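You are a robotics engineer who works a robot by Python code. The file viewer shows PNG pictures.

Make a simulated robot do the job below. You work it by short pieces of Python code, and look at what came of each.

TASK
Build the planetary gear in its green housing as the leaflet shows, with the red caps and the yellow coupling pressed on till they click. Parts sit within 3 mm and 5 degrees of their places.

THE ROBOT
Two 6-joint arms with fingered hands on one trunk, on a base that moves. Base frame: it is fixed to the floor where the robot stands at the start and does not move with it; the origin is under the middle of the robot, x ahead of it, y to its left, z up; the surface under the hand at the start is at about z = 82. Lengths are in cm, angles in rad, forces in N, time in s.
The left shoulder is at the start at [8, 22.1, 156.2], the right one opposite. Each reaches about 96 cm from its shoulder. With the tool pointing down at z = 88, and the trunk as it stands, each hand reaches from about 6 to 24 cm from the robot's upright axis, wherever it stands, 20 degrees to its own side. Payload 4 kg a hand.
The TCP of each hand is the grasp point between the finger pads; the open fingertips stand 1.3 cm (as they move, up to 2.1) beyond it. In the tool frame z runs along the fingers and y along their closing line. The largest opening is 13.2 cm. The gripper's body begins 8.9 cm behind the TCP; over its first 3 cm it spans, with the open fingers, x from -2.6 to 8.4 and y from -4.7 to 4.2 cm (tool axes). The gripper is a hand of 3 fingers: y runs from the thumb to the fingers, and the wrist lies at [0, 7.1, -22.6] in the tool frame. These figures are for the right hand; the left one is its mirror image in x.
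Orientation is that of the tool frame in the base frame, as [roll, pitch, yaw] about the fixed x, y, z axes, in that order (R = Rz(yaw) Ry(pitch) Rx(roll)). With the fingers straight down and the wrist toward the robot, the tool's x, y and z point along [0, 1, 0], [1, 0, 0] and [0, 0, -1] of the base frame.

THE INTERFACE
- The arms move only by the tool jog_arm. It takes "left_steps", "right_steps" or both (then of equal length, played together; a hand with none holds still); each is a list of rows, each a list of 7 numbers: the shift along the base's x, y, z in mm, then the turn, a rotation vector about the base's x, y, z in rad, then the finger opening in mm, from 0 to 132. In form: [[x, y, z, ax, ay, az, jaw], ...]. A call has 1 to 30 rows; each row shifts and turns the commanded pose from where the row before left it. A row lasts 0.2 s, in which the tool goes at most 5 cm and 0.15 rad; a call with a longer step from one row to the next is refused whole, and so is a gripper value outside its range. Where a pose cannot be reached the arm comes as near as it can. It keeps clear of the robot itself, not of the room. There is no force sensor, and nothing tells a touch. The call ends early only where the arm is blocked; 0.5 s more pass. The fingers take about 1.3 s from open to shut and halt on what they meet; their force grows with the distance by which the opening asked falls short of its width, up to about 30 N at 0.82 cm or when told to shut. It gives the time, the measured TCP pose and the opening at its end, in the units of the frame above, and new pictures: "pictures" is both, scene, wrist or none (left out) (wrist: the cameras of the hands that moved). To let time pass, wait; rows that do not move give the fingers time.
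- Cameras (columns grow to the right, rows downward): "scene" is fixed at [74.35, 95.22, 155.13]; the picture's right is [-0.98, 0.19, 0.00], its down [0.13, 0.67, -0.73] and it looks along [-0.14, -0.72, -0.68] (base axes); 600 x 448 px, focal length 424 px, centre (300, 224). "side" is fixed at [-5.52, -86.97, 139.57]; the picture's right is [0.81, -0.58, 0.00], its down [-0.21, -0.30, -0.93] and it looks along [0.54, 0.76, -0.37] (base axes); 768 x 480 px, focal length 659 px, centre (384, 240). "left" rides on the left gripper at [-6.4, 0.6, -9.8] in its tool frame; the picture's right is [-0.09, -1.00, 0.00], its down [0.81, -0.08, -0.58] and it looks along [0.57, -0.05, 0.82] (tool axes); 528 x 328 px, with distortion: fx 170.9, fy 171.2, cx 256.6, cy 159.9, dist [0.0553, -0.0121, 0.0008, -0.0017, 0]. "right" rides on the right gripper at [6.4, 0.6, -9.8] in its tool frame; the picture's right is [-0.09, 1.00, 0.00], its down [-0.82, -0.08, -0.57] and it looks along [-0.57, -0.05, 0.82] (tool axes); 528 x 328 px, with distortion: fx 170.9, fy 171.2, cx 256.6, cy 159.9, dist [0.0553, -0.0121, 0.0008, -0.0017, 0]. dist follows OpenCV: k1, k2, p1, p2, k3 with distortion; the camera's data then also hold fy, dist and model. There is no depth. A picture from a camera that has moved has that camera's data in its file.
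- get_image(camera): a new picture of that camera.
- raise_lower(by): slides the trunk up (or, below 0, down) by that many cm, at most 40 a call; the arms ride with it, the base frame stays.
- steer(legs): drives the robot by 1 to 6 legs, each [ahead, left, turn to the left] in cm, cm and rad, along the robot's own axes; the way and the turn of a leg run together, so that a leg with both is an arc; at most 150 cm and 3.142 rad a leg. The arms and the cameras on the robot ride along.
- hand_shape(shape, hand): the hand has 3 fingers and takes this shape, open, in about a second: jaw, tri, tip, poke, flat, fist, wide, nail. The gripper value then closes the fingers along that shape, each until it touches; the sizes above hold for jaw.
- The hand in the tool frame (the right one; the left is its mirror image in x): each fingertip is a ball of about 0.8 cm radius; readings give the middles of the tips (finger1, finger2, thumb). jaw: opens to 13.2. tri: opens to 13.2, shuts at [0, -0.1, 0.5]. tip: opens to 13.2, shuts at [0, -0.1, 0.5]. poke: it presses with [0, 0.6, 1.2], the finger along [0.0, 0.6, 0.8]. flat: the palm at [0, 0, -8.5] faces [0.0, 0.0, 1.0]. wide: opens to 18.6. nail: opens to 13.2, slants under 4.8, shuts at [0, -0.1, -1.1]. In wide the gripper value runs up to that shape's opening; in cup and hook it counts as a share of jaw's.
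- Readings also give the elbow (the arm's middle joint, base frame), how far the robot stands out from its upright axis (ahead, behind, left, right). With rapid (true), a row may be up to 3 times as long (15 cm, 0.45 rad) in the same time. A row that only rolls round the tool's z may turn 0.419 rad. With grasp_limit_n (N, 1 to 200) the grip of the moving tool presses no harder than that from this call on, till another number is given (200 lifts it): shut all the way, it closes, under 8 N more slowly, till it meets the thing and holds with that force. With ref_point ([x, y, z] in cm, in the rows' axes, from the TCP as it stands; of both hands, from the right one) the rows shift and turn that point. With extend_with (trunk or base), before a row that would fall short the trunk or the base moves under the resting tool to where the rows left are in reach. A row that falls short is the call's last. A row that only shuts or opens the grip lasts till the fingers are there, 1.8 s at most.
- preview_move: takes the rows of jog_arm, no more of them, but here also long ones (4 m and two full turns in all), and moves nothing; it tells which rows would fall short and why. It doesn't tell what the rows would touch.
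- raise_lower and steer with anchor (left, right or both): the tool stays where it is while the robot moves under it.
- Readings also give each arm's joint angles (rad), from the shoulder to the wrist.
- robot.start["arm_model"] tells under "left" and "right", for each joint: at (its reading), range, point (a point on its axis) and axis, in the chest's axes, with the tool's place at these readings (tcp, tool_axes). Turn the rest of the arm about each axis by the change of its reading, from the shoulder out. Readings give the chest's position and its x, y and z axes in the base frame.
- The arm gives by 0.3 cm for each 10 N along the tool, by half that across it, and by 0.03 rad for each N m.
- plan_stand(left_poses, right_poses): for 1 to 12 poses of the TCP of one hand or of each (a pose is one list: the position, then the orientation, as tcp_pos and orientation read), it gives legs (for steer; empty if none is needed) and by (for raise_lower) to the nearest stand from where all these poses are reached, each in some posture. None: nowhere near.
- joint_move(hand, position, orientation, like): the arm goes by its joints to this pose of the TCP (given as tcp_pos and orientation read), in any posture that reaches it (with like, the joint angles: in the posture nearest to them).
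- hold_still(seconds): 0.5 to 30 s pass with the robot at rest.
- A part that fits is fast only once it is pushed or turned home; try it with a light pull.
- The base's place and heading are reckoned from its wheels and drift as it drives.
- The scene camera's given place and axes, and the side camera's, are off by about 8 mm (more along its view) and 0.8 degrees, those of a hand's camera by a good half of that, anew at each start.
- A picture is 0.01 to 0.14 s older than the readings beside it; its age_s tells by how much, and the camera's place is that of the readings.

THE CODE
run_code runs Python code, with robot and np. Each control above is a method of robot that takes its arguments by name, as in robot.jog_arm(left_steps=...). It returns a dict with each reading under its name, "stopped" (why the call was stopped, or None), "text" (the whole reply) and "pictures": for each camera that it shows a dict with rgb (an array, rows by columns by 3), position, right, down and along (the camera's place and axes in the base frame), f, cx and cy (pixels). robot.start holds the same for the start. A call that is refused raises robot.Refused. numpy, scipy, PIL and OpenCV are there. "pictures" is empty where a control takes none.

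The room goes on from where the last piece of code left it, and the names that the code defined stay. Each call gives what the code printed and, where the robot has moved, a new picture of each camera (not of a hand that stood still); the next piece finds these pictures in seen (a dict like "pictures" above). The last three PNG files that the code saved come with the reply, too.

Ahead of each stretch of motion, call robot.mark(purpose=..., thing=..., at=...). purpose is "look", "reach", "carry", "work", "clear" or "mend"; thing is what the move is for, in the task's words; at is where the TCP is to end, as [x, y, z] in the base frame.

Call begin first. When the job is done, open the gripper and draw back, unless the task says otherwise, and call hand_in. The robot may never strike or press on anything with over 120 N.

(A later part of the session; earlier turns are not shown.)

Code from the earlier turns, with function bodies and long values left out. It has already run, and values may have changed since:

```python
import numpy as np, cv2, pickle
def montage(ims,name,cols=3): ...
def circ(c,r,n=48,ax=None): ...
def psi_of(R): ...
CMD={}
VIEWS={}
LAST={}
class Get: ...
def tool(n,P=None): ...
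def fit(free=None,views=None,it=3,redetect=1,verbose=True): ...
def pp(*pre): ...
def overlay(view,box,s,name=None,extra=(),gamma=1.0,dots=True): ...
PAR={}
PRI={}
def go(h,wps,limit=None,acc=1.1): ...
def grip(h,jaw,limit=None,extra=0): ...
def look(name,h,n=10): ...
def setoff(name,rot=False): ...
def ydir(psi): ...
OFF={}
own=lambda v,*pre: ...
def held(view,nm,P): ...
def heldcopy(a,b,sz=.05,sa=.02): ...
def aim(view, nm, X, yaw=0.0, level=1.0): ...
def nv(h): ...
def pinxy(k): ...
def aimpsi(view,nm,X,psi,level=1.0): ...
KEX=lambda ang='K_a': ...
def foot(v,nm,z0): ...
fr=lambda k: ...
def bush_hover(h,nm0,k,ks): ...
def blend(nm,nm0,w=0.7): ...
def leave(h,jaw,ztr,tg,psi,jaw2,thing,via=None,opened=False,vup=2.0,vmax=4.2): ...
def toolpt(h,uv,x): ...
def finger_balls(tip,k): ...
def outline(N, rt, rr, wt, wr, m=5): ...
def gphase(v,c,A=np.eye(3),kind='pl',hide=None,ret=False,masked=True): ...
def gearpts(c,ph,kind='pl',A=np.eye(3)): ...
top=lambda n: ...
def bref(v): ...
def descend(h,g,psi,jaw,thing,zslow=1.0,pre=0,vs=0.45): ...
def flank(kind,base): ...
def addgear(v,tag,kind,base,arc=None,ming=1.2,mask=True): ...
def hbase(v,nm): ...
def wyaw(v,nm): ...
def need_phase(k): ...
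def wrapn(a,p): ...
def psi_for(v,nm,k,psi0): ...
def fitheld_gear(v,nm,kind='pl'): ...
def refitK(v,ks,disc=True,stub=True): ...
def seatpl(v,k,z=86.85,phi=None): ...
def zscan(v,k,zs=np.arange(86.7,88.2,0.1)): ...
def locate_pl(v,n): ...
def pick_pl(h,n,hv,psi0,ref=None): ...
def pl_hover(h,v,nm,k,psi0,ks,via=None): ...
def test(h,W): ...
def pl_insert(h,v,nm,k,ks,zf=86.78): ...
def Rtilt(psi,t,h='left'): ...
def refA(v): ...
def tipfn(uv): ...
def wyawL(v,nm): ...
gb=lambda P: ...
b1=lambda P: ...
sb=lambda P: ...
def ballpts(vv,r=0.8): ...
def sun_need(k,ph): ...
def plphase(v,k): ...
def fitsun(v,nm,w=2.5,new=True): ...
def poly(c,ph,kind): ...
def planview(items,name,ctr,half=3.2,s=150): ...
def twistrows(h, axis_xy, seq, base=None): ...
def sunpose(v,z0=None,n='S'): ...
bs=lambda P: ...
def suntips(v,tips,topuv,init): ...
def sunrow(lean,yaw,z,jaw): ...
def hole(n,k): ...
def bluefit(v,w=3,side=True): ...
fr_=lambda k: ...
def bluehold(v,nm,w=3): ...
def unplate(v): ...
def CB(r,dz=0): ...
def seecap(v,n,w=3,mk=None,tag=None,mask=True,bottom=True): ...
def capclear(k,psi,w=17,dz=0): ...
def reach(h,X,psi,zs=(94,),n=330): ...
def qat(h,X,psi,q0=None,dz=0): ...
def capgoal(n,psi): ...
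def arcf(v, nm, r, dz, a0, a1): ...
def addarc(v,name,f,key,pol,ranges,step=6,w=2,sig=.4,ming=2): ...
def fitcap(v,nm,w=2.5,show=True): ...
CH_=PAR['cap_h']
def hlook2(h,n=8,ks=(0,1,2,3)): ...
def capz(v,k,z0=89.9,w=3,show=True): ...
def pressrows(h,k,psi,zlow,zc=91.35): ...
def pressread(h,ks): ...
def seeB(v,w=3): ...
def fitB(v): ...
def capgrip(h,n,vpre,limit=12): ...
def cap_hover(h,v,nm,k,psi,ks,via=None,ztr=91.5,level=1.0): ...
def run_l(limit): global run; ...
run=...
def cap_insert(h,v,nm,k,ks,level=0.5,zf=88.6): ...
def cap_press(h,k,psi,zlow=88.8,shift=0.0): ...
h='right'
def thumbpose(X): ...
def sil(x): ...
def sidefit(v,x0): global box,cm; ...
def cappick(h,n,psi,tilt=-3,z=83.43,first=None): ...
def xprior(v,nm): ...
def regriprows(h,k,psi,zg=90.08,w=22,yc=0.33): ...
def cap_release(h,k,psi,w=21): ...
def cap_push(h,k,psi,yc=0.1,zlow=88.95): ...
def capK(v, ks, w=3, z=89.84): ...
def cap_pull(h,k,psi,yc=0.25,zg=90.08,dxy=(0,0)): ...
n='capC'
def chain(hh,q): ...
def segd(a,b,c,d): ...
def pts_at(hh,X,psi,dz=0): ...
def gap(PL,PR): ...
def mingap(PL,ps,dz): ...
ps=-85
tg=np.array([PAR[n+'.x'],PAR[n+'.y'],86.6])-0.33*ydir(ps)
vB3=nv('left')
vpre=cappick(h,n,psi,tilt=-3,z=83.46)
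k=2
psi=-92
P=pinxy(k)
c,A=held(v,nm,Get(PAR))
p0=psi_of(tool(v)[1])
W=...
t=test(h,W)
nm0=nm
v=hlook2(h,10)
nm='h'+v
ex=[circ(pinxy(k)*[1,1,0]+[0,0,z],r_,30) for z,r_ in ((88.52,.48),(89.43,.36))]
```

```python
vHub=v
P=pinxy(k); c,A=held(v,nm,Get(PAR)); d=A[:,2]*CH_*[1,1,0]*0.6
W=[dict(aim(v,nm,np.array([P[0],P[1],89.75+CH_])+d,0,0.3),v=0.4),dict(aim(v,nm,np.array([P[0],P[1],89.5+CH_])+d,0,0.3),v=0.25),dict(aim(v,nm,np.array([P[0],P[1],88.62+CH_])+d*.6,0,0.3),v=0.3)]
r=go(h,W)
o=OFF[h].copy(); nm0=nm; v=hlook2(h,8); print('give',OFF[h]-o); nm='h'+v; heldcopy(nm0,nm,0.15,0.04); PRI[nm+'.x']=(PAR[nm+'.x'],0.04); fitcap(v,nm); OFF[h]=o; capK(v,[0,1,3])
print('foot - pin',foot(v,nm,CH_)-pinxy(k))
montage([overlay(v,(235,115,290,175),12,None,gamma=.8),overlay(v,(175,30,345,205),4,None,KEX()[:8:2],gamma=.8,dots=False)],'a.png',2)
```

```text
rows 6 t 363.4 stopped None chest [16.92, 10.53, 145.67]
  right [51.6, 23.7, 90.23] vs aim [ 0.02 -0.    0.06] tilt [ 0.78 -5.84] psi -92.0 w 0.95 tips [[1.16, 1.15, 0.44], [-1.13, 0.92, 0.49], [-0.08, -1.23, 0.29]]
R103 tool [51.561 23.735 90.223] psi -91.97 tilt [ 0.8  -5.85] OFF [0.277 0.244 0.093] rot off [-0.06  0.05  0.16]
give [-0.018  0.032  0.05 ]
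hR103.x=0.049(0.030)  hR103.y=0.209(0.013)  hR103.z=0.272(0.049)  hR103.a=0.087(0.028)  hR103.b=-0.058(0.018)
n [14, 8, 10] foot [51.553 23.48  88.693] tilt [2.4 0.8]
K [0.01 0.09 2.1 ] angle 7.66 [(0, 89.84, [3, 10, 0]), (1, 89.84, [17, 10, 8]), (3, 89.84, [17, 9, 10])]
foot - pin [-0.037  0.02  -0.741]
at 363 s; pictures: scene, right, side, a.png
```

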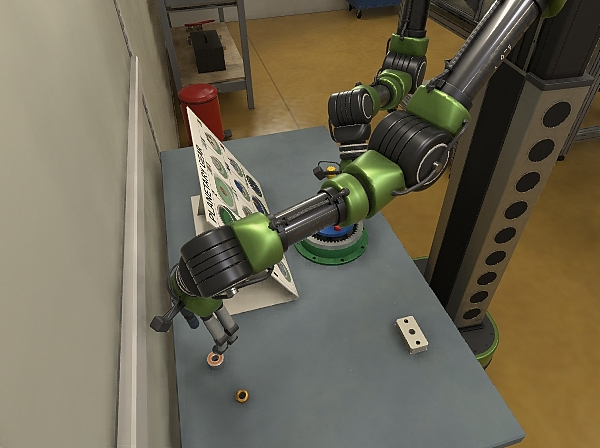

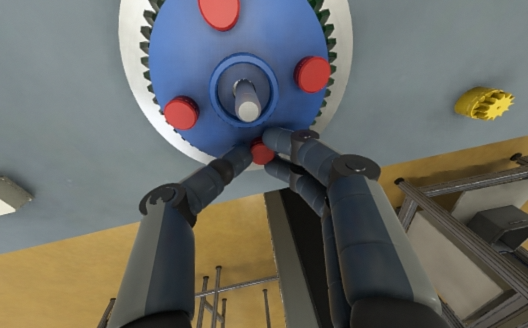

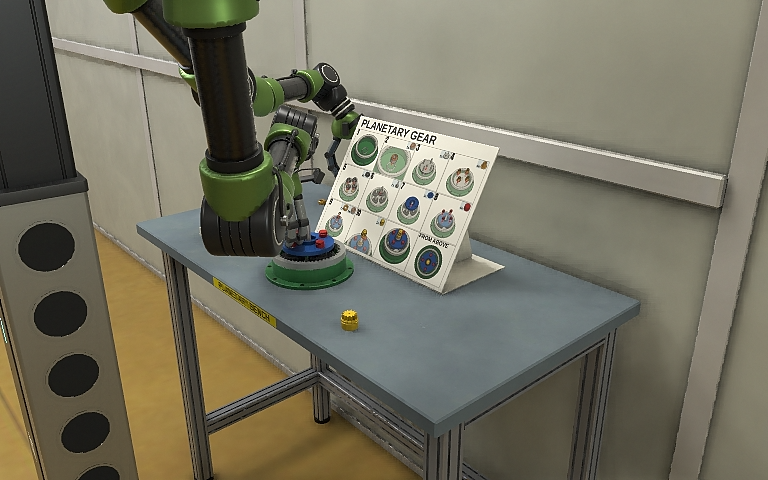

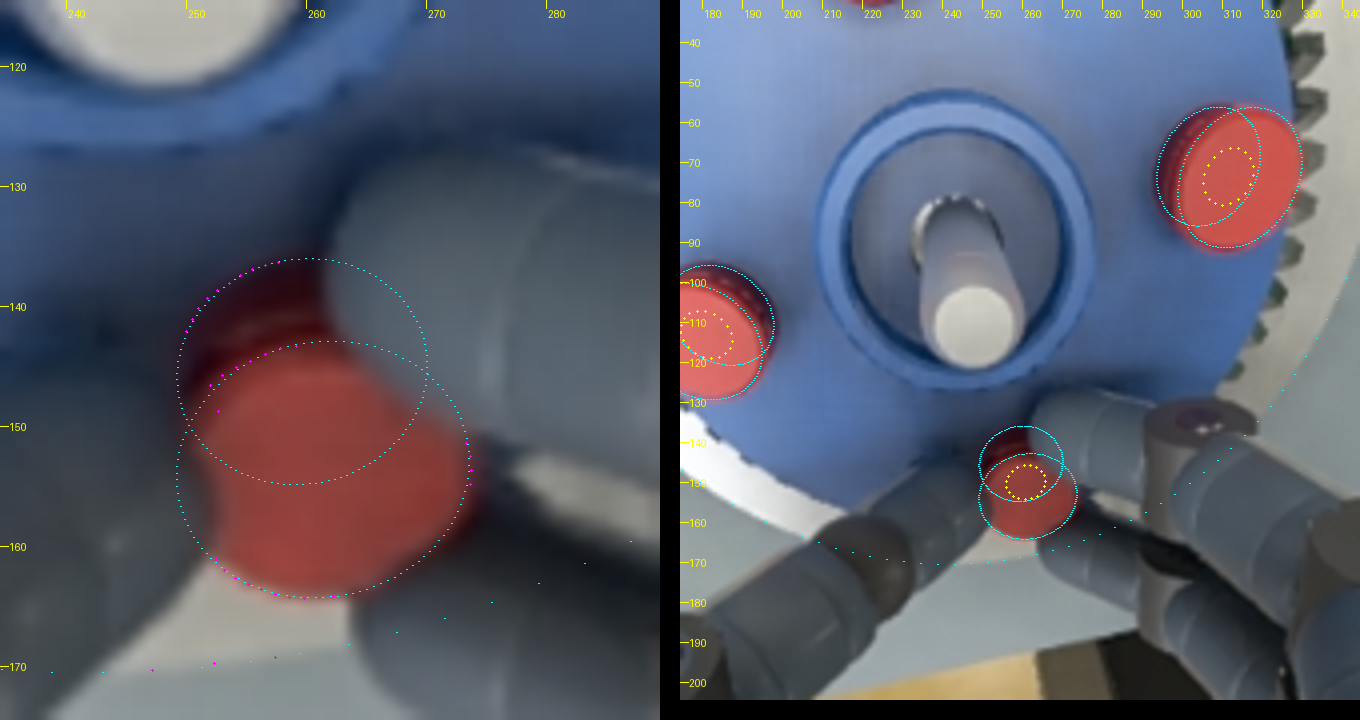

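```python
v=cap_release(h,k,psi)
capK(v,[0,1,3])
print(LAST['r']['right_fingertips'])
```

```text
rows 1 t 364.7 stopped None chest [16.92, 10.52, 145.67]
  right [51.59, 23.69, 90.22] vs aim [ 0.01 -0.01  0.05] tilt [ 0.78 -5.84] psi -92.0 w 2.13 tips [[1.25, 1.8, 0.52], [-1.04, 1.82, 0.51], [0.04, -1.96, 0.38]]
R104 tool [51.552 23.725 90.216] psi -91.97 tilt [ 0.81 -5.85] OFF [0.268 0.234 0.085] rot off [-0.06  0.05  0.16]
give [-0.026  0.022  0.043]
C2 off [-0.    0.05] top 89.97 (0.04) foot 88.69 [17, 10, 10]
rows 6 t 367.3 stopped None chest [16.92, 10.51, 145.67]
  right [51.6, 23.22, 91.92] vs aim [ 0.02 -0.04 -0.03] tilt [-0.11  0.04] psi -91.9 w 0.0 tips [[1.17, -0.02, 0.34], [-1.2, -0.05, 0.28], [-0.05, 0.07, 0.04]]
R105 tool [51.52  23.218 91.954] psi -91.88 tilt [-0.11  0.01] OFF [0.231 0.169 0.047] rot off [-0.03  0.11  0.42]
K [-0.03  0.07  2.1 ] angle 7.41 [(0, 89.84, [7, 8, 10]), (1, 89.84, [17, 10, 11]), (3, 89.84, [17, 10, 10])]
[[1.17, -0.02, 0.34], [-1.2, -0.05, 0.28], [-0.05, 0.07, 0.04]]
at 367 s; pictures: scene, right, side, a.png
```

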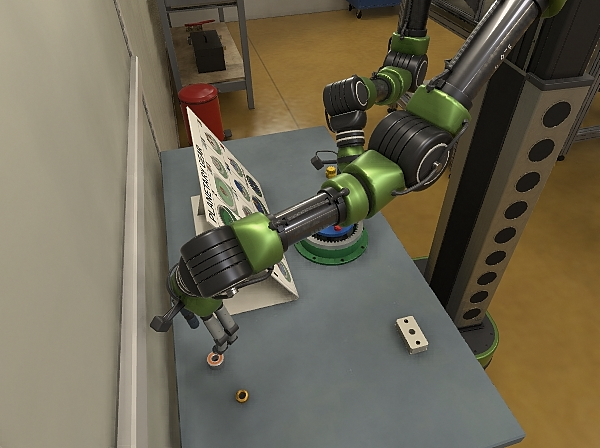

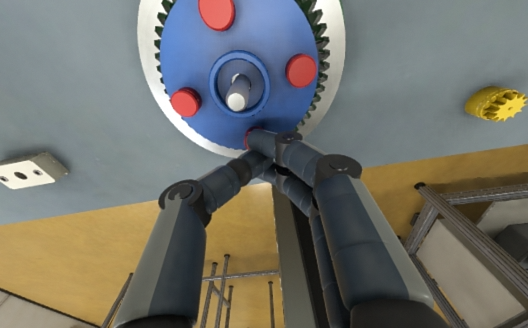

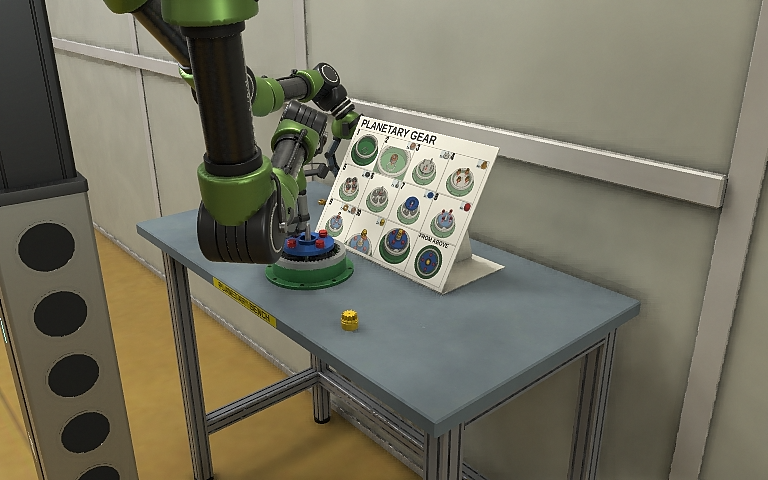

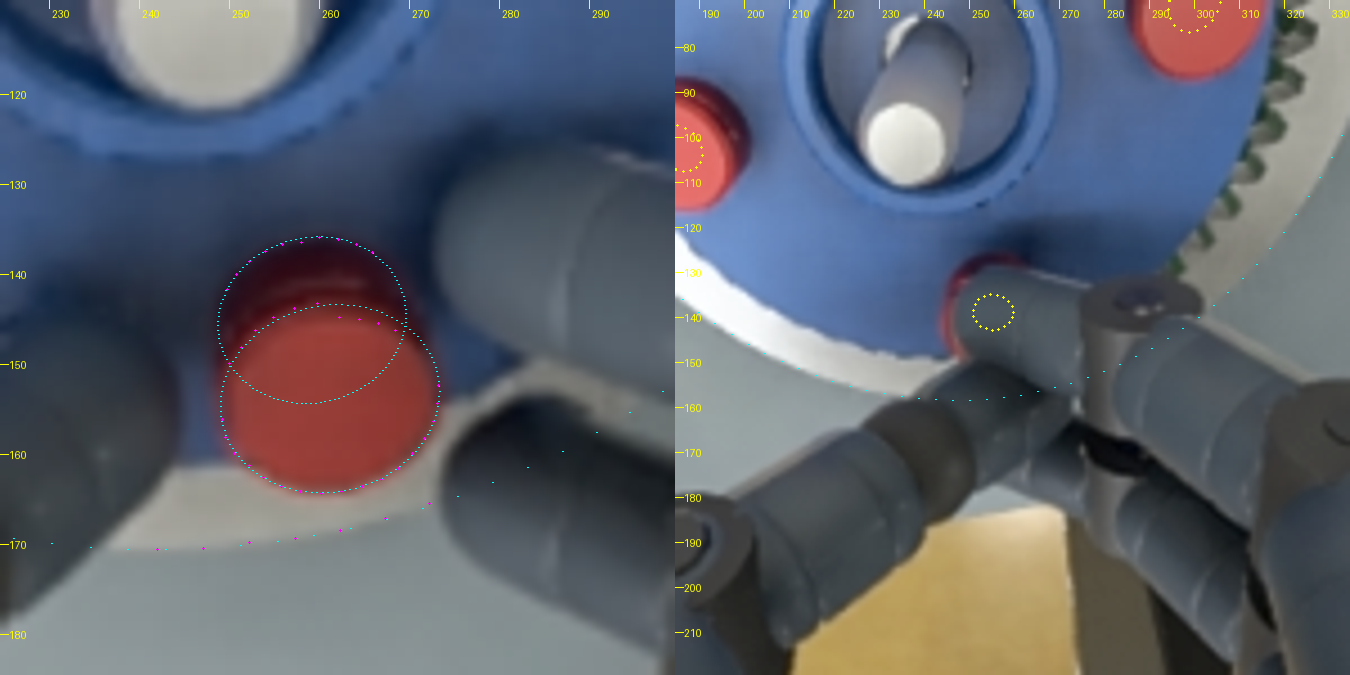

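```python
OFF[h]=np.array([0.27,0.2,0.07])
v=cap_push(h,k,psi,yc=0.0,zlow=88.95); capK(v,[0,1,3])
```

```text
rows 8 t 369.6 stopped None chest [16.84, 10.38, 145.61]
  right [51.38, 23.43, 89.69] vs aim [-0.17 -0.03  0.74] tilt [0.07 0.26] psi -91.9 w 0.0 tips [[1.21, -1.24, -0.5], [-1.19, -1.24, -0.39], [0.06, 1.44, -0.66]]
R106 tool [51.454 23.458 89.652] psi -91.92 tilt [0.07 0.27] OFF [0.178 0.198 0.772] rot off [ 0.22 -0.07  0.38]
give [-0.092 -0.002  0.702] force about 23 N
plate [-0.04  0.04 88.57] tilt [-1.2  0. ]
K [-0.11  0.06  2.1 ] angle 7.02 [(0, 89.84, [6, 8, 8]), (1, 89.84, [17, 9, 11]), (3, 89.84, [17, 9, 9])]
at 370 s; pictures: scene, right, side, a.png
```

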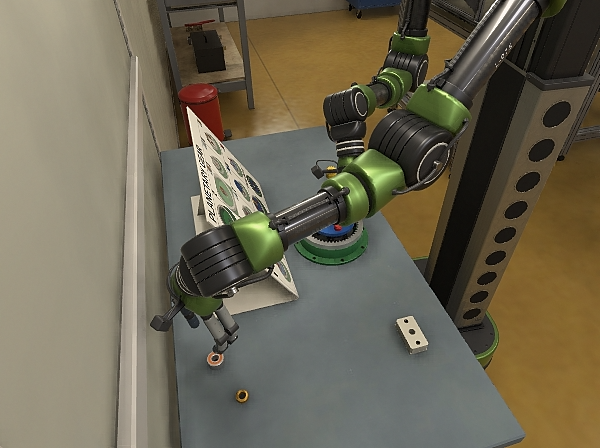

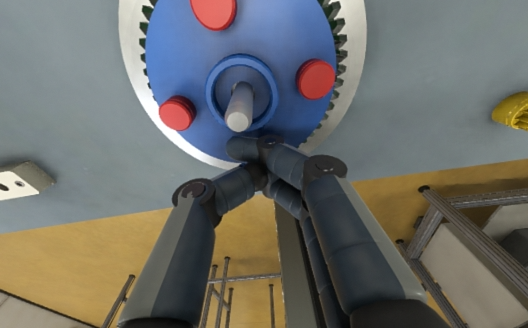

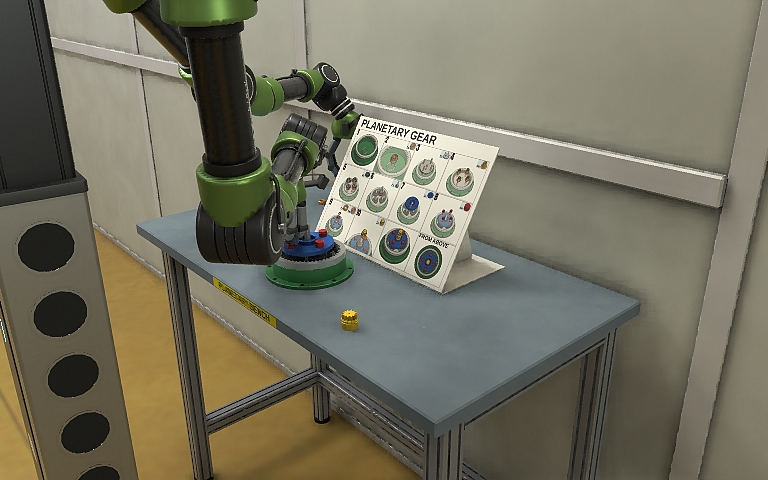

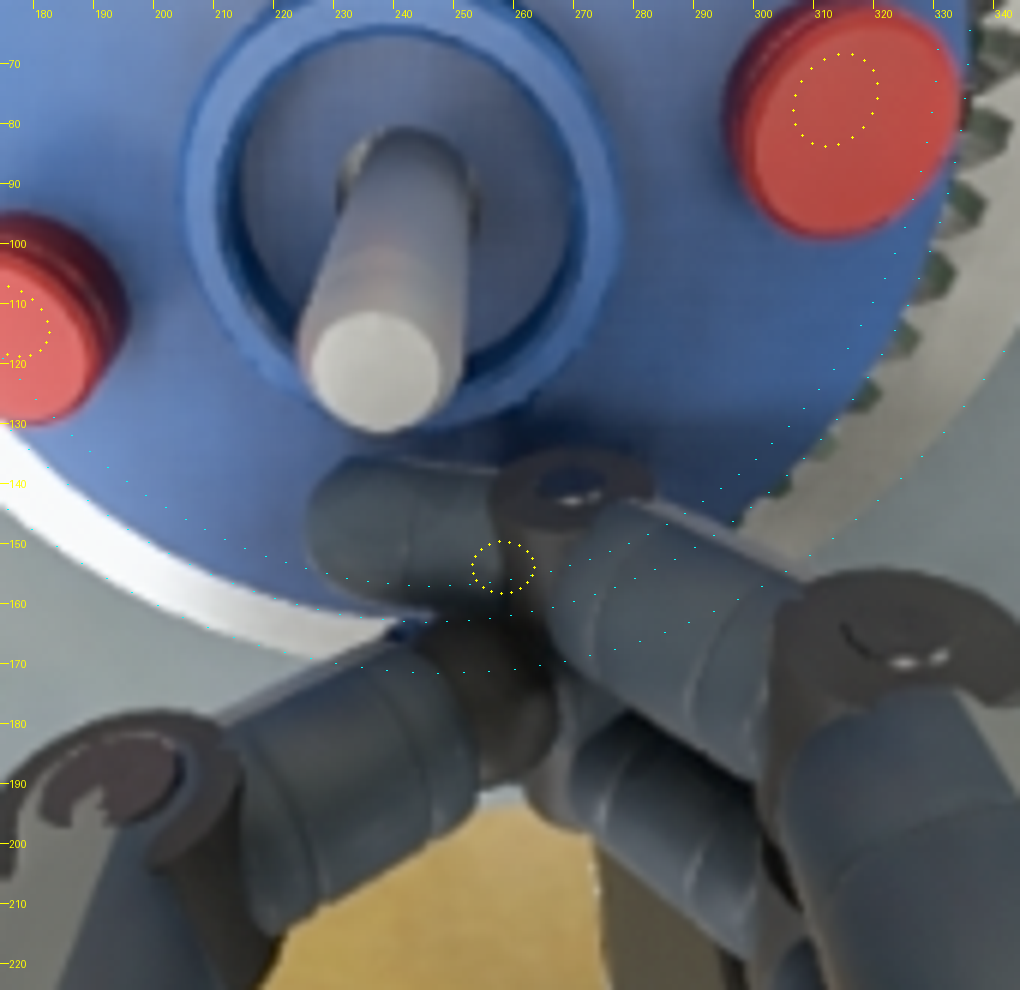

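```python
r=go(h,[dict(d=[0,0.05,-0.65],v=0.35)],limit=30)
o=OFF[h].copy(); v=hlook2(h,5); d=OFF[h]-o; OFF[h]=o; print('give',d,'force about %.0f N'%(d[2]/0.03)); fitB(v); capK(v,[0,1,3])
overlay(v,(175,60,345,225),6,'a.png',KEX()[:8:2],gamma=.8,dots=False)
```

```text
rows 2 t 370.5 stopped None chest [16.46, 10.34, 145.56]
  right [51.16, 23.47, 89.61] vs aim [-0.39 -0.04  1.31] tilt [0.07 0.49] psi -91.9 w 0.0 tips [[1.22, -1.11, -0.24], [-1.24, -1.16, -0.33], [0.06, 1.44, -0.66]]
R107 tool [51.247 23.597 89.652] psi -91.89 tilt [0.1  0.47] OFF [-0.029  0.287  1.422] rot off [ 0.42 -0.1   0.41]
give [-0.299  0.087  1.352] force about 45 N
plate [-0.   -0.11 88.68] tilt [-1.  -2.1]
K [-0.31  0.06  2.1 ] angle 7.00 [(0, 89.84, [1, 5, 4]), (1, 89.84, [17, 8, 11]), (3, 89.84, [11, 8, 11])]
at 371 s; pictures: scene, side, a.png
```

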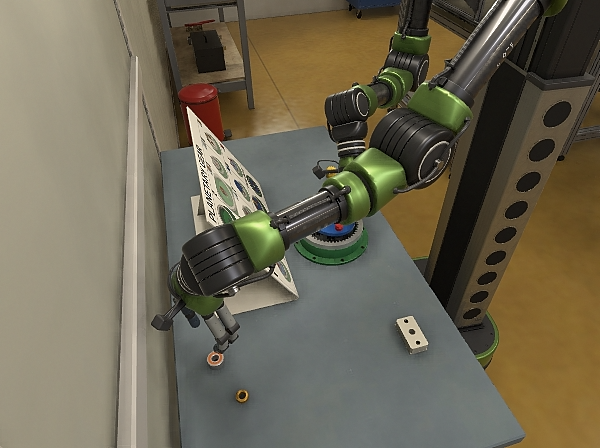

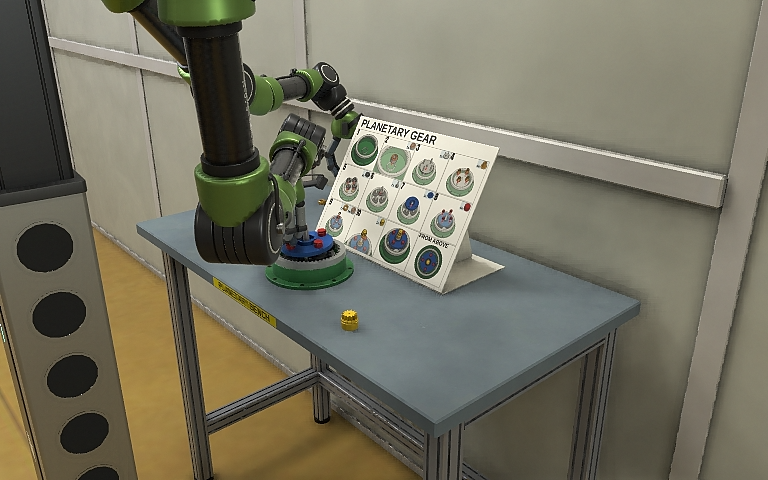

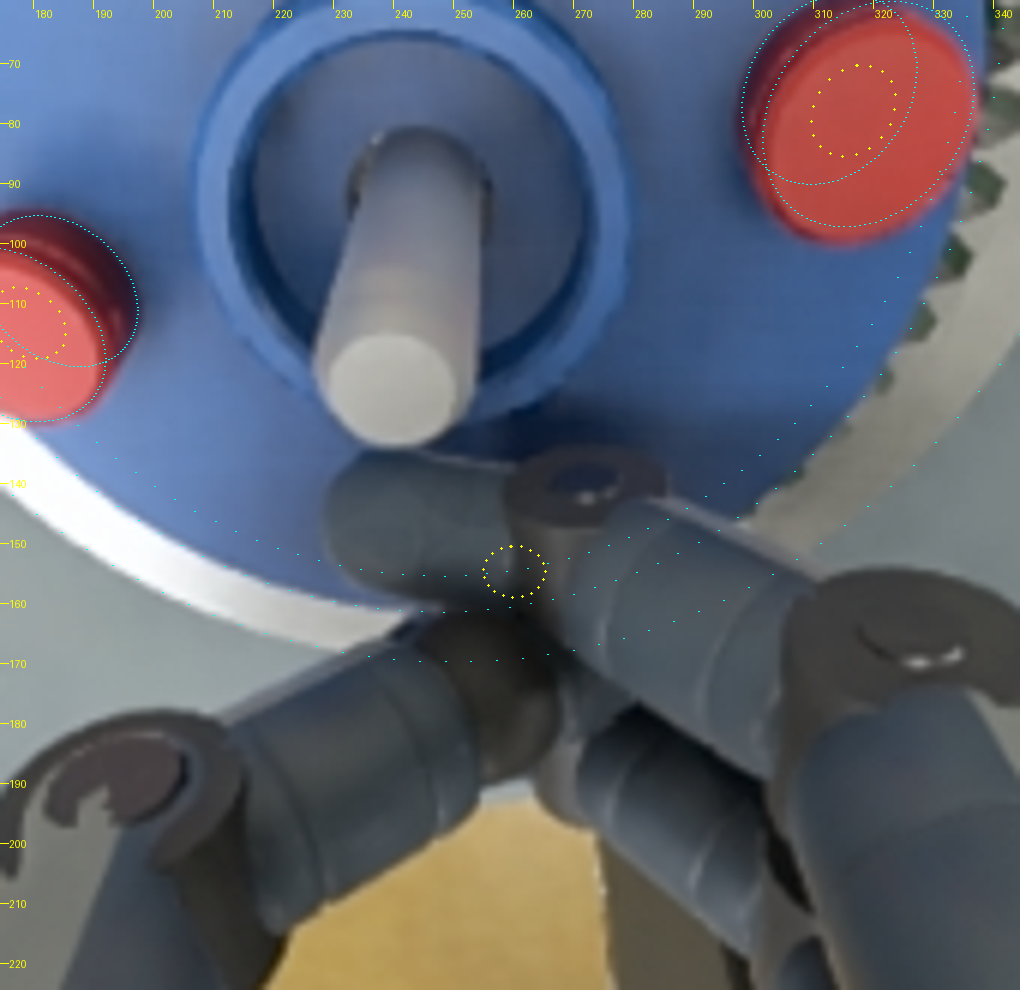

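```python
PAR['K.x']=PAR['seat.x']; 
rows,g=regriprows(h,k,psi,90.08,22,0.28)
robot.mark(purpose='work',thing='red cap',at=list(map(float,g)))
r=run({h:rows},limit=30)
v=hlook2(h,8); capK(v,[0,1,2,3]); fitB(v); capz(v,2)
print(np.array(tool(v)[0])-g)
montage([overlay(v,(215,100,295,180),9,None,gamma=.8),overlay(v,(135,0,355,190),4,None,KEX()[:8:2],gamma=.8,dots=False)],'a.png',2)
```

```text
rows 7 t 377.1 stopped None chest [16.9, 10.46, 145.56]
  right [51.51, 23.67, 91.68] vs aim [-0.07 -0.09  0.08] tilt [-0.06  0.04] psi -92.0 w 0.68 tips [[1.22, -0.33, -0.26], [-1.14, -0.3, -0.32], [-0.07, 0.42, -0.46]]
R108 tool [51.507 23.763 91.671] psi -91.95 tilt [-0.06  0.05] OFF [0.193 0.207 0.141] rot off [-0.    0.06  0.35]
K [0.03 0.04 2.1 ] angle 7.49 [(0, 89.84, [5, 8, 10]), (1, 89.84, [17, 10, 11]), (2, 89.84, [0, 0, 10]), (3, 89.84, [17, 9, 7])]
plate [ 0.04  0.05 88.56] tilt [-0.4 -0.4]
C2 off [0. 0.] top 89.71 (0.08) foot 88.42 [0, 1, 11]
[-0.077  0.007  1.591]
at 378 s; pictures: scene, right, side, a.png
```

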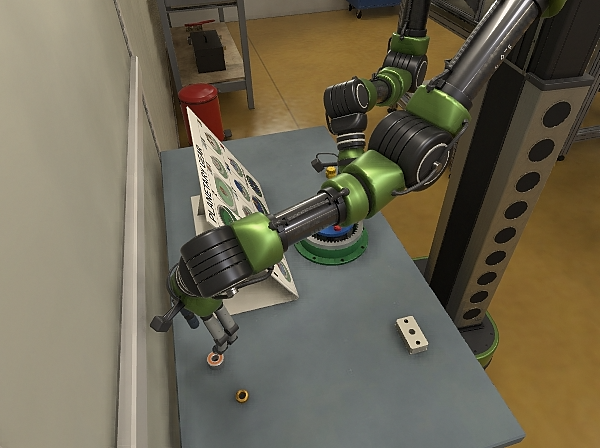

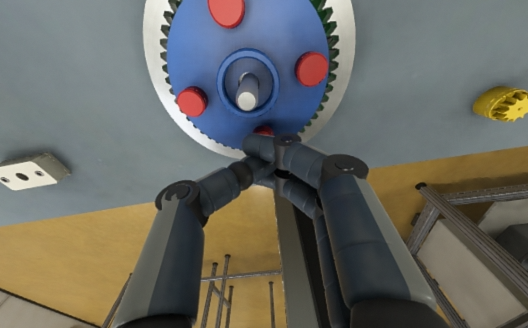

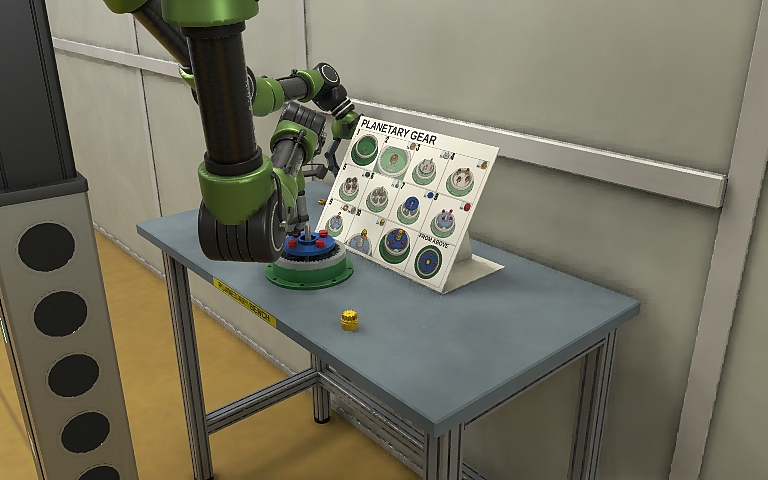

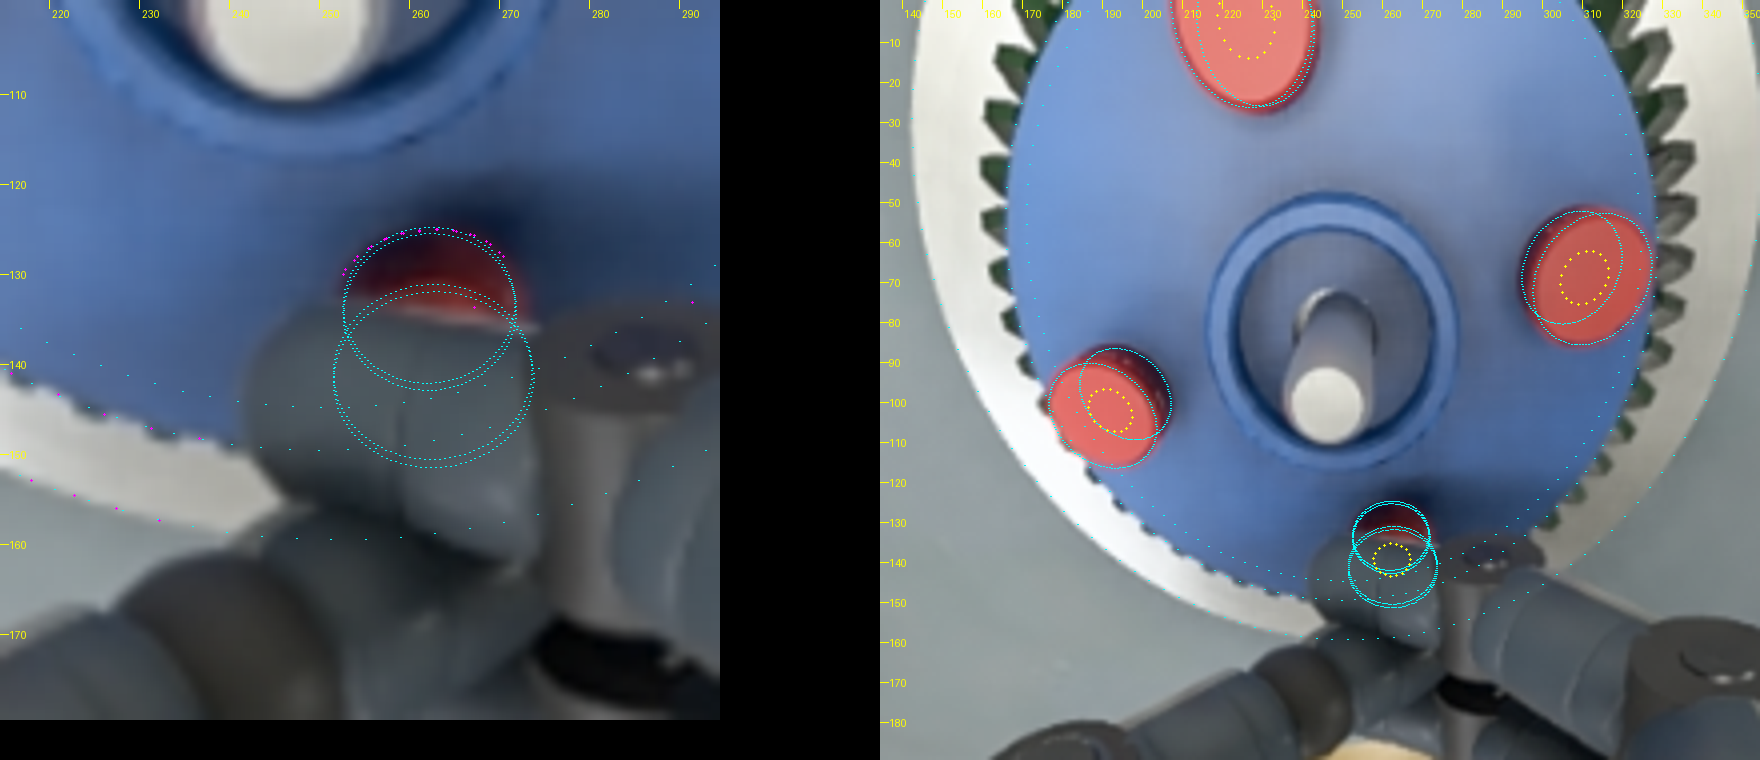

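```python
robot.mark(purpose='mend',thing='red cap',at=[51.5,23.75,91.7])
r=grip(h,42,30)
v=hlook2(h,8); capK(v,[0,1,2,3]); capz(v,2)
montage([overlay(v,(215,100,295,180),9,None,gamma=.8),overlay(v,(135,0,355,190),4,None,KEX()[:8:2],gamma=.8,dots=False)],'a.png',2)
```

```text
rows 1 t 378.8 stopped None chest [16.9, 10.45, 145.56]
  right [51.51, 23.67, 91.68] vs aim [ 0.   -0.09  0.01] tilt [-0.06  0.04] psi -92.0 w 4.16 tips [[1.14, 2.84, 0.42], [-1.21, 2.95, 0.49], [0.05, -2.97, 0.38]]
R109 tool [51.505 23.757 91.671] psi -91.95 tilt [-0.07  0.05] OFF [0.19  0.201 0.141] rot off [-0.    0.07  0.35]
K [0.05 0.04 2.1 ] angle 7.44 [(0, 89.84, [5, 8, 9]), (1, 89.84, [17, 10, 10]), (2, 89.84, [17, 10, 11]), (3, 89.84, [17, 9, 7])]
C2 off [0.02 0.01] top 89.82 (0.04) foot 88.54 [17, 10, 11]
at 379 s; pictures: scene, right, side, a.png
```

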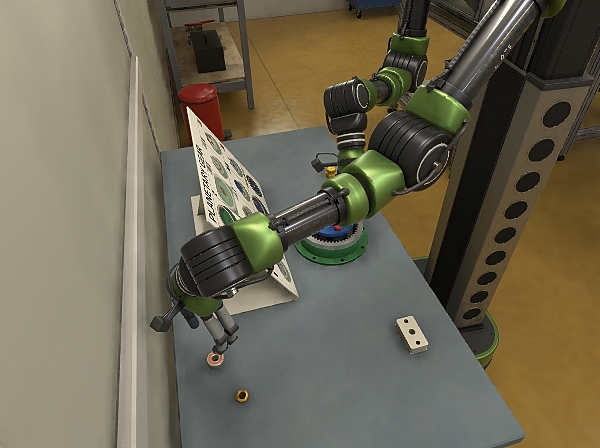

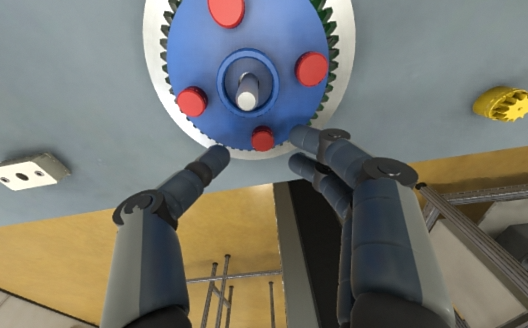

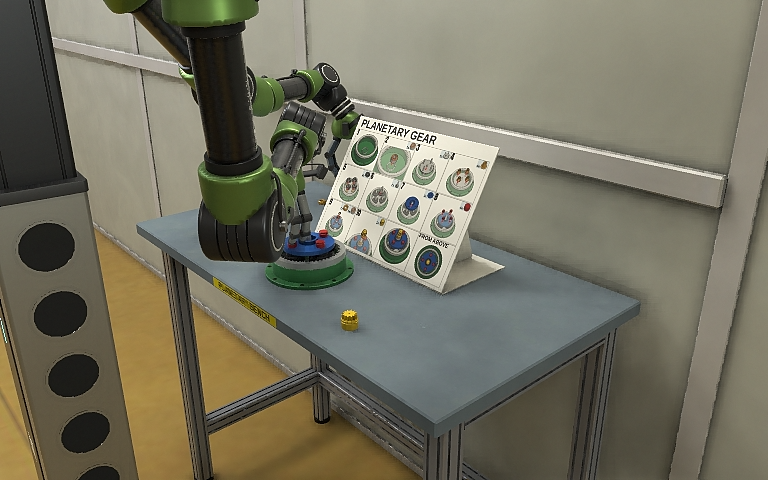

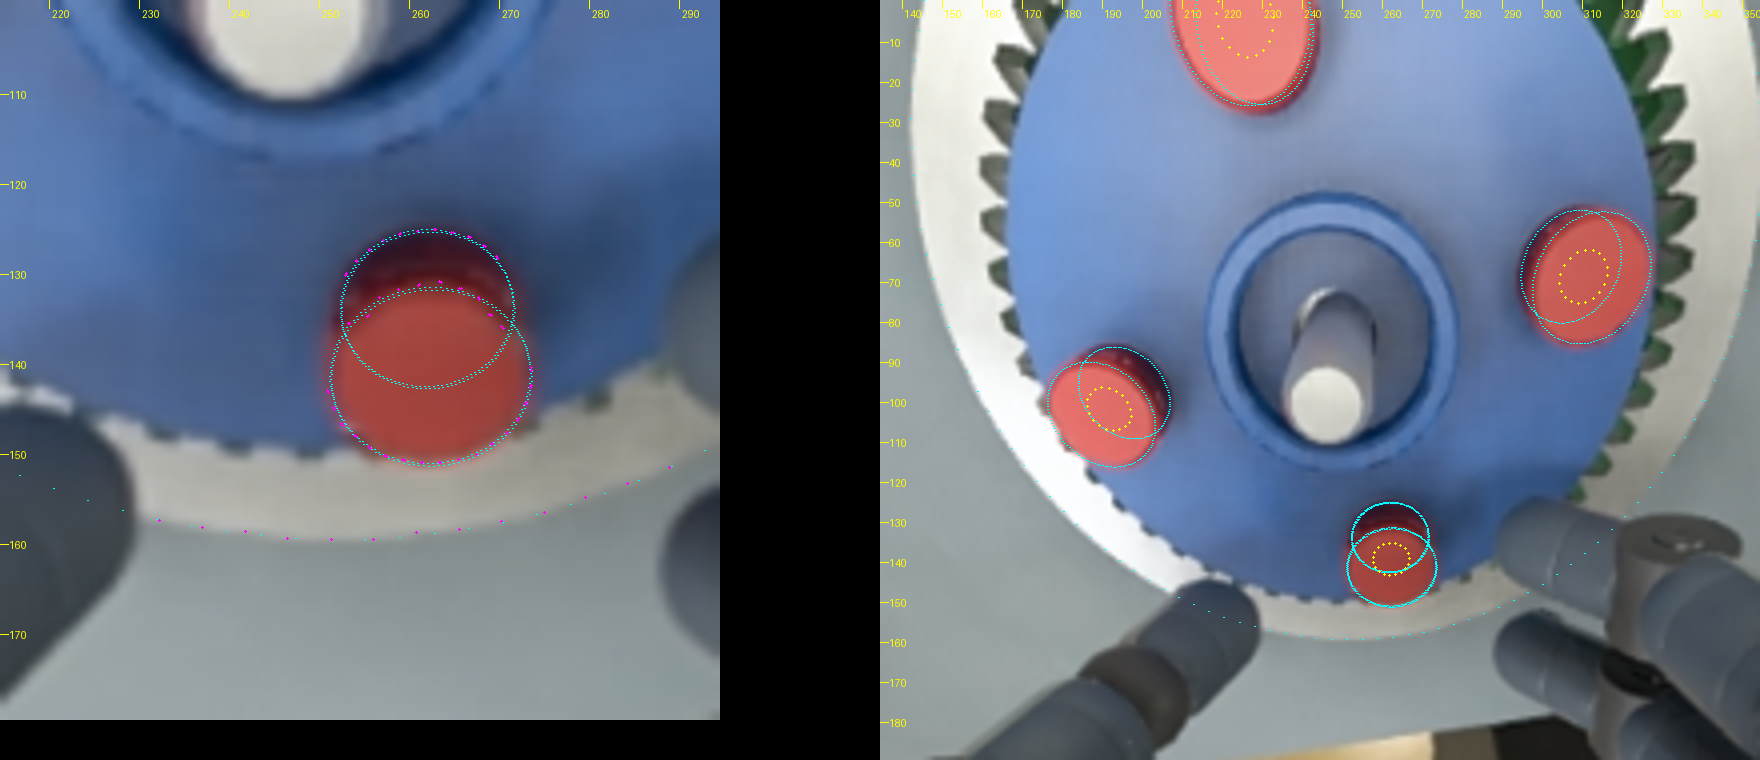

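```python
P=pinxy(k); g=np.array([P[0],P[1],90.08])-0.28*ydir(psi)
robot.mark(purpose='work',thing='red cap',at=list(map(float,g+[0,0.2,0.4])))
OFF[h]=np.array([0.24,0.22,0.1])
r=go(h,[dict(p=g+[0,0,0.9],jaw=27,v=0.5),dict(p=g,jaw=24,v=0.5)])
r=grip(h,0,5,extra=1)
o=OFF[h].copy(); v=hlook2(h,8); print('give',OFF[h]-o); o=OFF[h].copy(); capK(v,[0,1,3]); fitB(v); capz(v,k); va=v
r=go(h,[dict(d=[-0.02,0.24,0.45],v=0.22)])
v=hlook2(h,8); print('give',OFF[h]-o); OFF[h]=o; capK(v,[0,1,3]); fitB(v); capz(v,k)
montage([overlay(q,(185,50,335,200),5,None,KEX()[:8:2],gamma=.8,dots=False) for q in (va,v)],'a.png',2)
```

```text
rows 4 t 380.2 stopped None chest [16.9, 10.46, 145.56]
  right [51.7, 23.6, 89.98] vs aim [ 0.06 -0.11 -0.1 ] tilt [-0.06  0.04] psi -92.0 w 2.43 tips [[1.14, 1.94, 0.55], [-1.15, 1.87, 0.52], [-0.04, -2.05, 0.41]]
rows 2 t 381.8 stopped None chest [16.89, 10.47, 145.56]
  right [51.69, 23.63, 90.0] vs aim [ 0.05 -0.08 -0.08] tilt [-0.06  0.04] psi -92.0 w 0.93 tips [[1.14, 1.29, 0.58], [-1.23, 1.19, 0.48], [0.04, -1.32, 0.35]]
R110 tool [51.617 23.713 90.036] psi -91.94 tilt [-0.07  0.07] OFF [0.22  0.222 0.056] rot off [0.02 0.07 0.36]
give [-0.02   0.002 -0.044]
K [0.05 0.03 2.1 ] angle 7.44 [(0, 89.84, [5, 8, 9]), (1, 89.84, [17, 9, 11]), (3, 89.84, [17, 10, 9])]
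plate [ 0.06  0.03 88.53] tilt [-0.3 -0.5]
C2 off [ 0. -0.] top 89.81 (0.04) foot 88.53 [6, 6, 6]
rows 3 t 383.0 stopped None chest [17.15, 10.49, 145.57]
  right [51.58, 23.96, 90.35] vs aim [-0.02  0.01 -0.14] tilt [-0.06  0.04] psi -92.0 w 0.82 tips [[1.18, 1.38, 0.59], [-1.23, 1.19, 0.48], [0.04, -1.32, 0.35]]
R111 tool [51.598 23.941 90.338] psi -91.93 tilt [-0.09  0.02] OFF [ 0.222  0.211 -0.092] rot off [-0.03  0.09  0.37]
give [ 0.001 -0.011 -0.148]
K [0.07 0.08 2.1 ] angle 6.34 [(0, 89.84, [5, 3, 9]), (1, 89.84, [17, 9, 6]), (3, 89.84, [17, 9, 7])]
plate [ 0.06  0.09 88.57] tilt [-0.4 -0.3]
C2 off [-0.01 -0.02] top 89.87 (0.04) foot 88.58 [9, 6, 6]
at 383 s; pictures: scene, right, side, a.png
```

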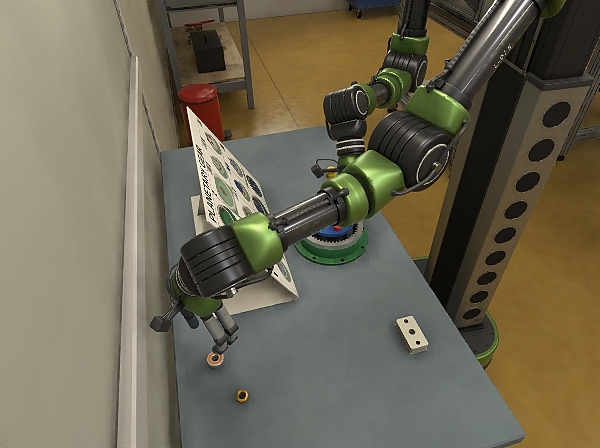

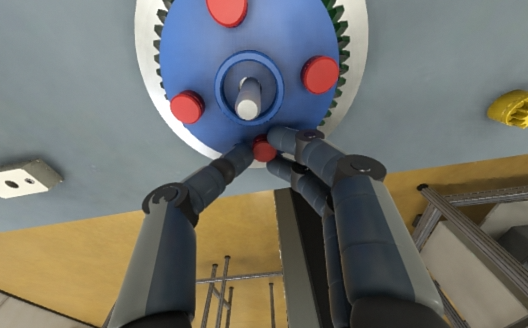

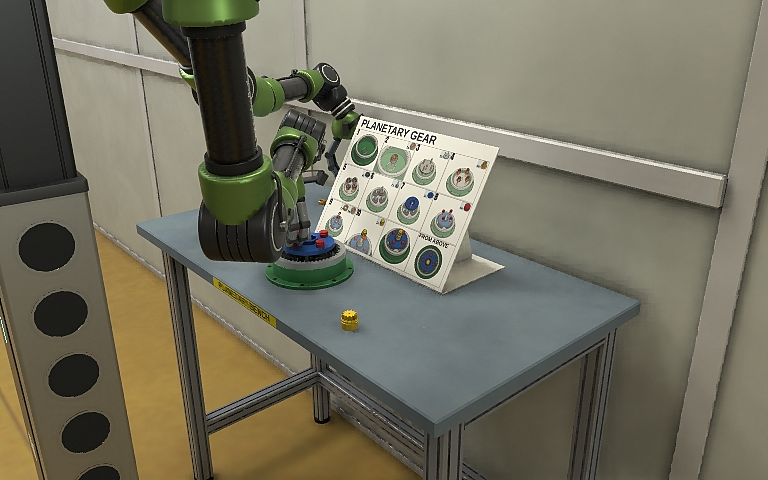

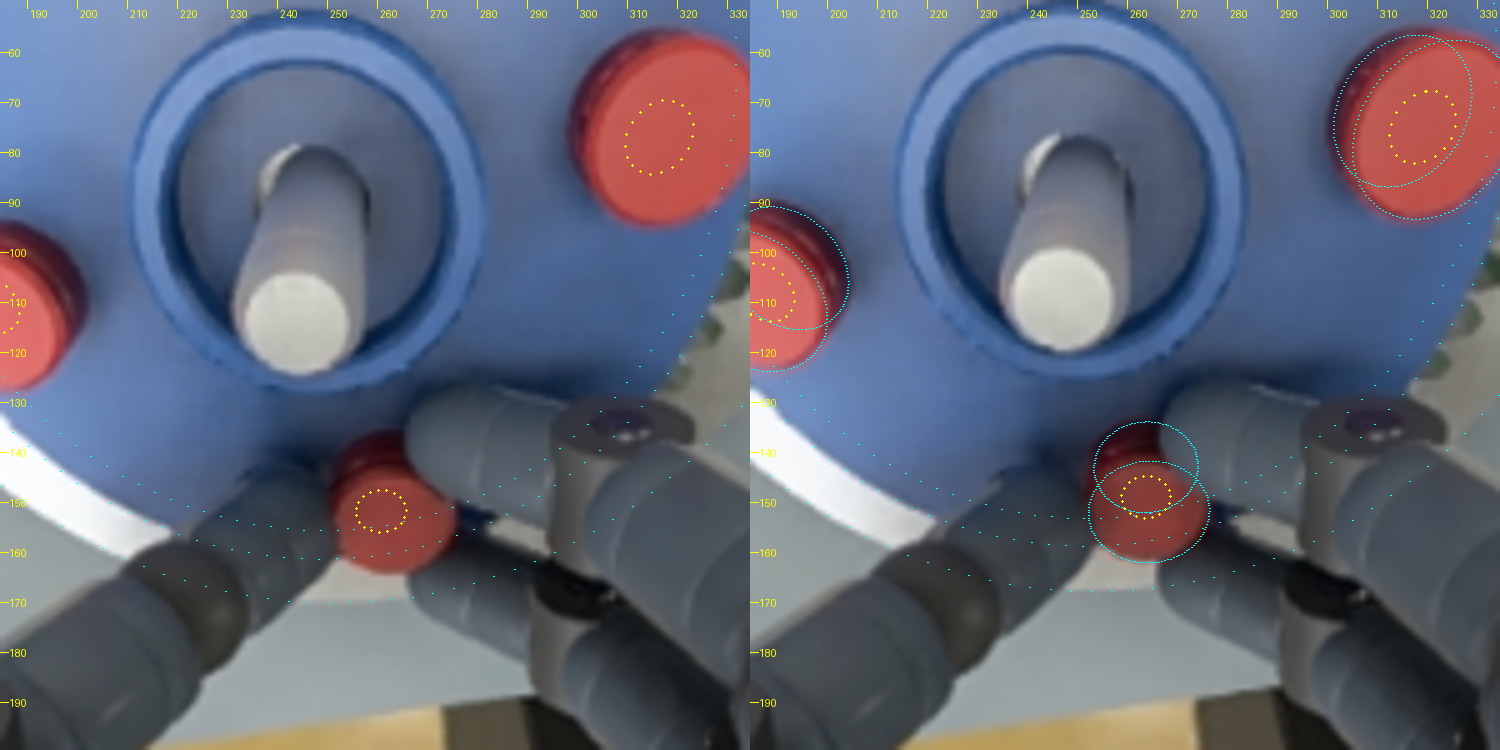

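```python
print([k_ for k_ in PAR if k_.startswith('cou') or k_.startswith('cpl') or k_.startswith('spac') or k_.startswith('bear')])
for ps in (-90,-100,-110,-120): print(ps,np.round(qat('right',[49.24,-0.8,84.3],ps,dz=-4.5)[0],2),np.round(qat('right',[49.24,-0.8,93],ps,dz=-4.5)[0],2),np.round(qat('right',[55.56,23.9,95.5],ps,dz=-4.5)[0],2))
```

```text
['bear1.x', 'bear1.y', 'bear1.z', 'coup.x', 'coup.y', 'coup.z', 'bear2.x', 'bear2.y', 'bear2.z', 'bear_r', 'bear_o', 'bear_i', 'bear_h']
-90 [-0.16 -0.35  0.    2.1   0.69 -1.61  1.8 ] [-0.16 -0.3   0.    2.32  0.71 -1.81  1.98] [-0.75  0.18  0.    1.9   0.49 -1.56  2.44]
-100 [-0.17 -0.39  0.    2.12  0.65 -1.48  1.94] [-0.17 -0.34  0.    2.35  0.66 -1.7   2.11] [-0.77  0.16  0.    1.93  0.39 -1.49  2.6 ]
-110 [-0.19 -0.42  0.    2.15  0.6  -1.36  2.1 ] [-0.19 -0.37  0.    2.37  0.58 -1.59  2.25] [-0.79  0.14  0.    1.95  0.27 -1.44  2.77]
-120 [-0.23 -0.45  0.    2.16  0.52 -1.24  2.27] [-0.23 -0.4   0.    2.39  0.49 -1.48  2.41] [-0.82  0.13  0.    1.96  0.15 -1.4   2.94]
at 383 s; pictures: none, as the robot has not moved
```

```python
robot.mark(purpose='clear',thing='red cap',at=[51.6,23.9,92.6])
r=grip(h,25,12); assert r['right_width']>2.0
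OFF[h]=np.array([0.28,0.2,0.08]); t0=CMD[h][0]+OFF[h]
tg=np.array([PAR['coup.x'],PAR['coup.y'],93.2])-0.23*ydir(-92)
W=[dict(p=[t0[0],t0[1],92.7],v=1.5,r=0.8,r2=3),dict(p=[t0[0]-1.2,t0[1]-8,93.2],jaw=30,v=4,r=3),dict(p=tg,psi=-92,jaw=54,v=4.4)]
t=test(h,W); assert t.startswith('every'),t
robot.mark(purpose='reach',thing='yellow coupling',at=list(map(float,tg-[0,0,4.5])))
r=go(h,W)
vC0=nv(h); look(vC0,h,8)
a={s:np.array(r[s+'_tcp_pos']) for s in('left','right')}
robot.mark(purpose='reach',thing='second bearing',at=[84.6,52.05,87.5])
r=robot.raise_lower(by=-4.5); LAST['r']=r
print(r['stopped'],r['chest position'],{s:(np.array(r[s+'_tcp_pos'])-a[s]).round(2) for s in a})
for s in a: CMD[s][0]=CMD[s][0]-[0,0,4.5]
vC1=nv('right'); look(vC1,'right',10)
vB4=nv('left'); look(vB4,'left',10)
montage([overlay(vC1,(215,80,305,170),8,None,gamma=.9),overlay(vB4,(130,60,310,170),6,None,gamma=.9)],'a.png',2)
```

```text
rows 1 t 384.4 stopped None chest [17.04, 10.44, 145.59]
  right [51.53, 23.82, 90.49] vs aim [-0.07 -0.13  0.  ] tilt [-0.06  0.04] psi -92.0 w 2.55 tips [[1.26, 2.04, 0.55], [-1.2, 2.12, 0.47], [0.03, -2.12, 0.38]]
rows 14 t 387.7 stopped None chest [17.0, 10.38, 145.64]
  right [49.37, -0.58, 93.31] vs aim [0.11 0.06 0.11] tilt [-0.05  0.15] psi -92.0 w 5.29 tips [[1.28, 3.51, 0.46], [-1.2, 3.37, 0.58], [-0.02, -3.55, 0.41]]
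None [17.01, 10.34, 141.14] {'left': array([-0.01, -0.07, -4.47]), 'right': array([ 0.07, -0.08, -4.41])}
at 389 s; pictures: scene, right, left, side
```

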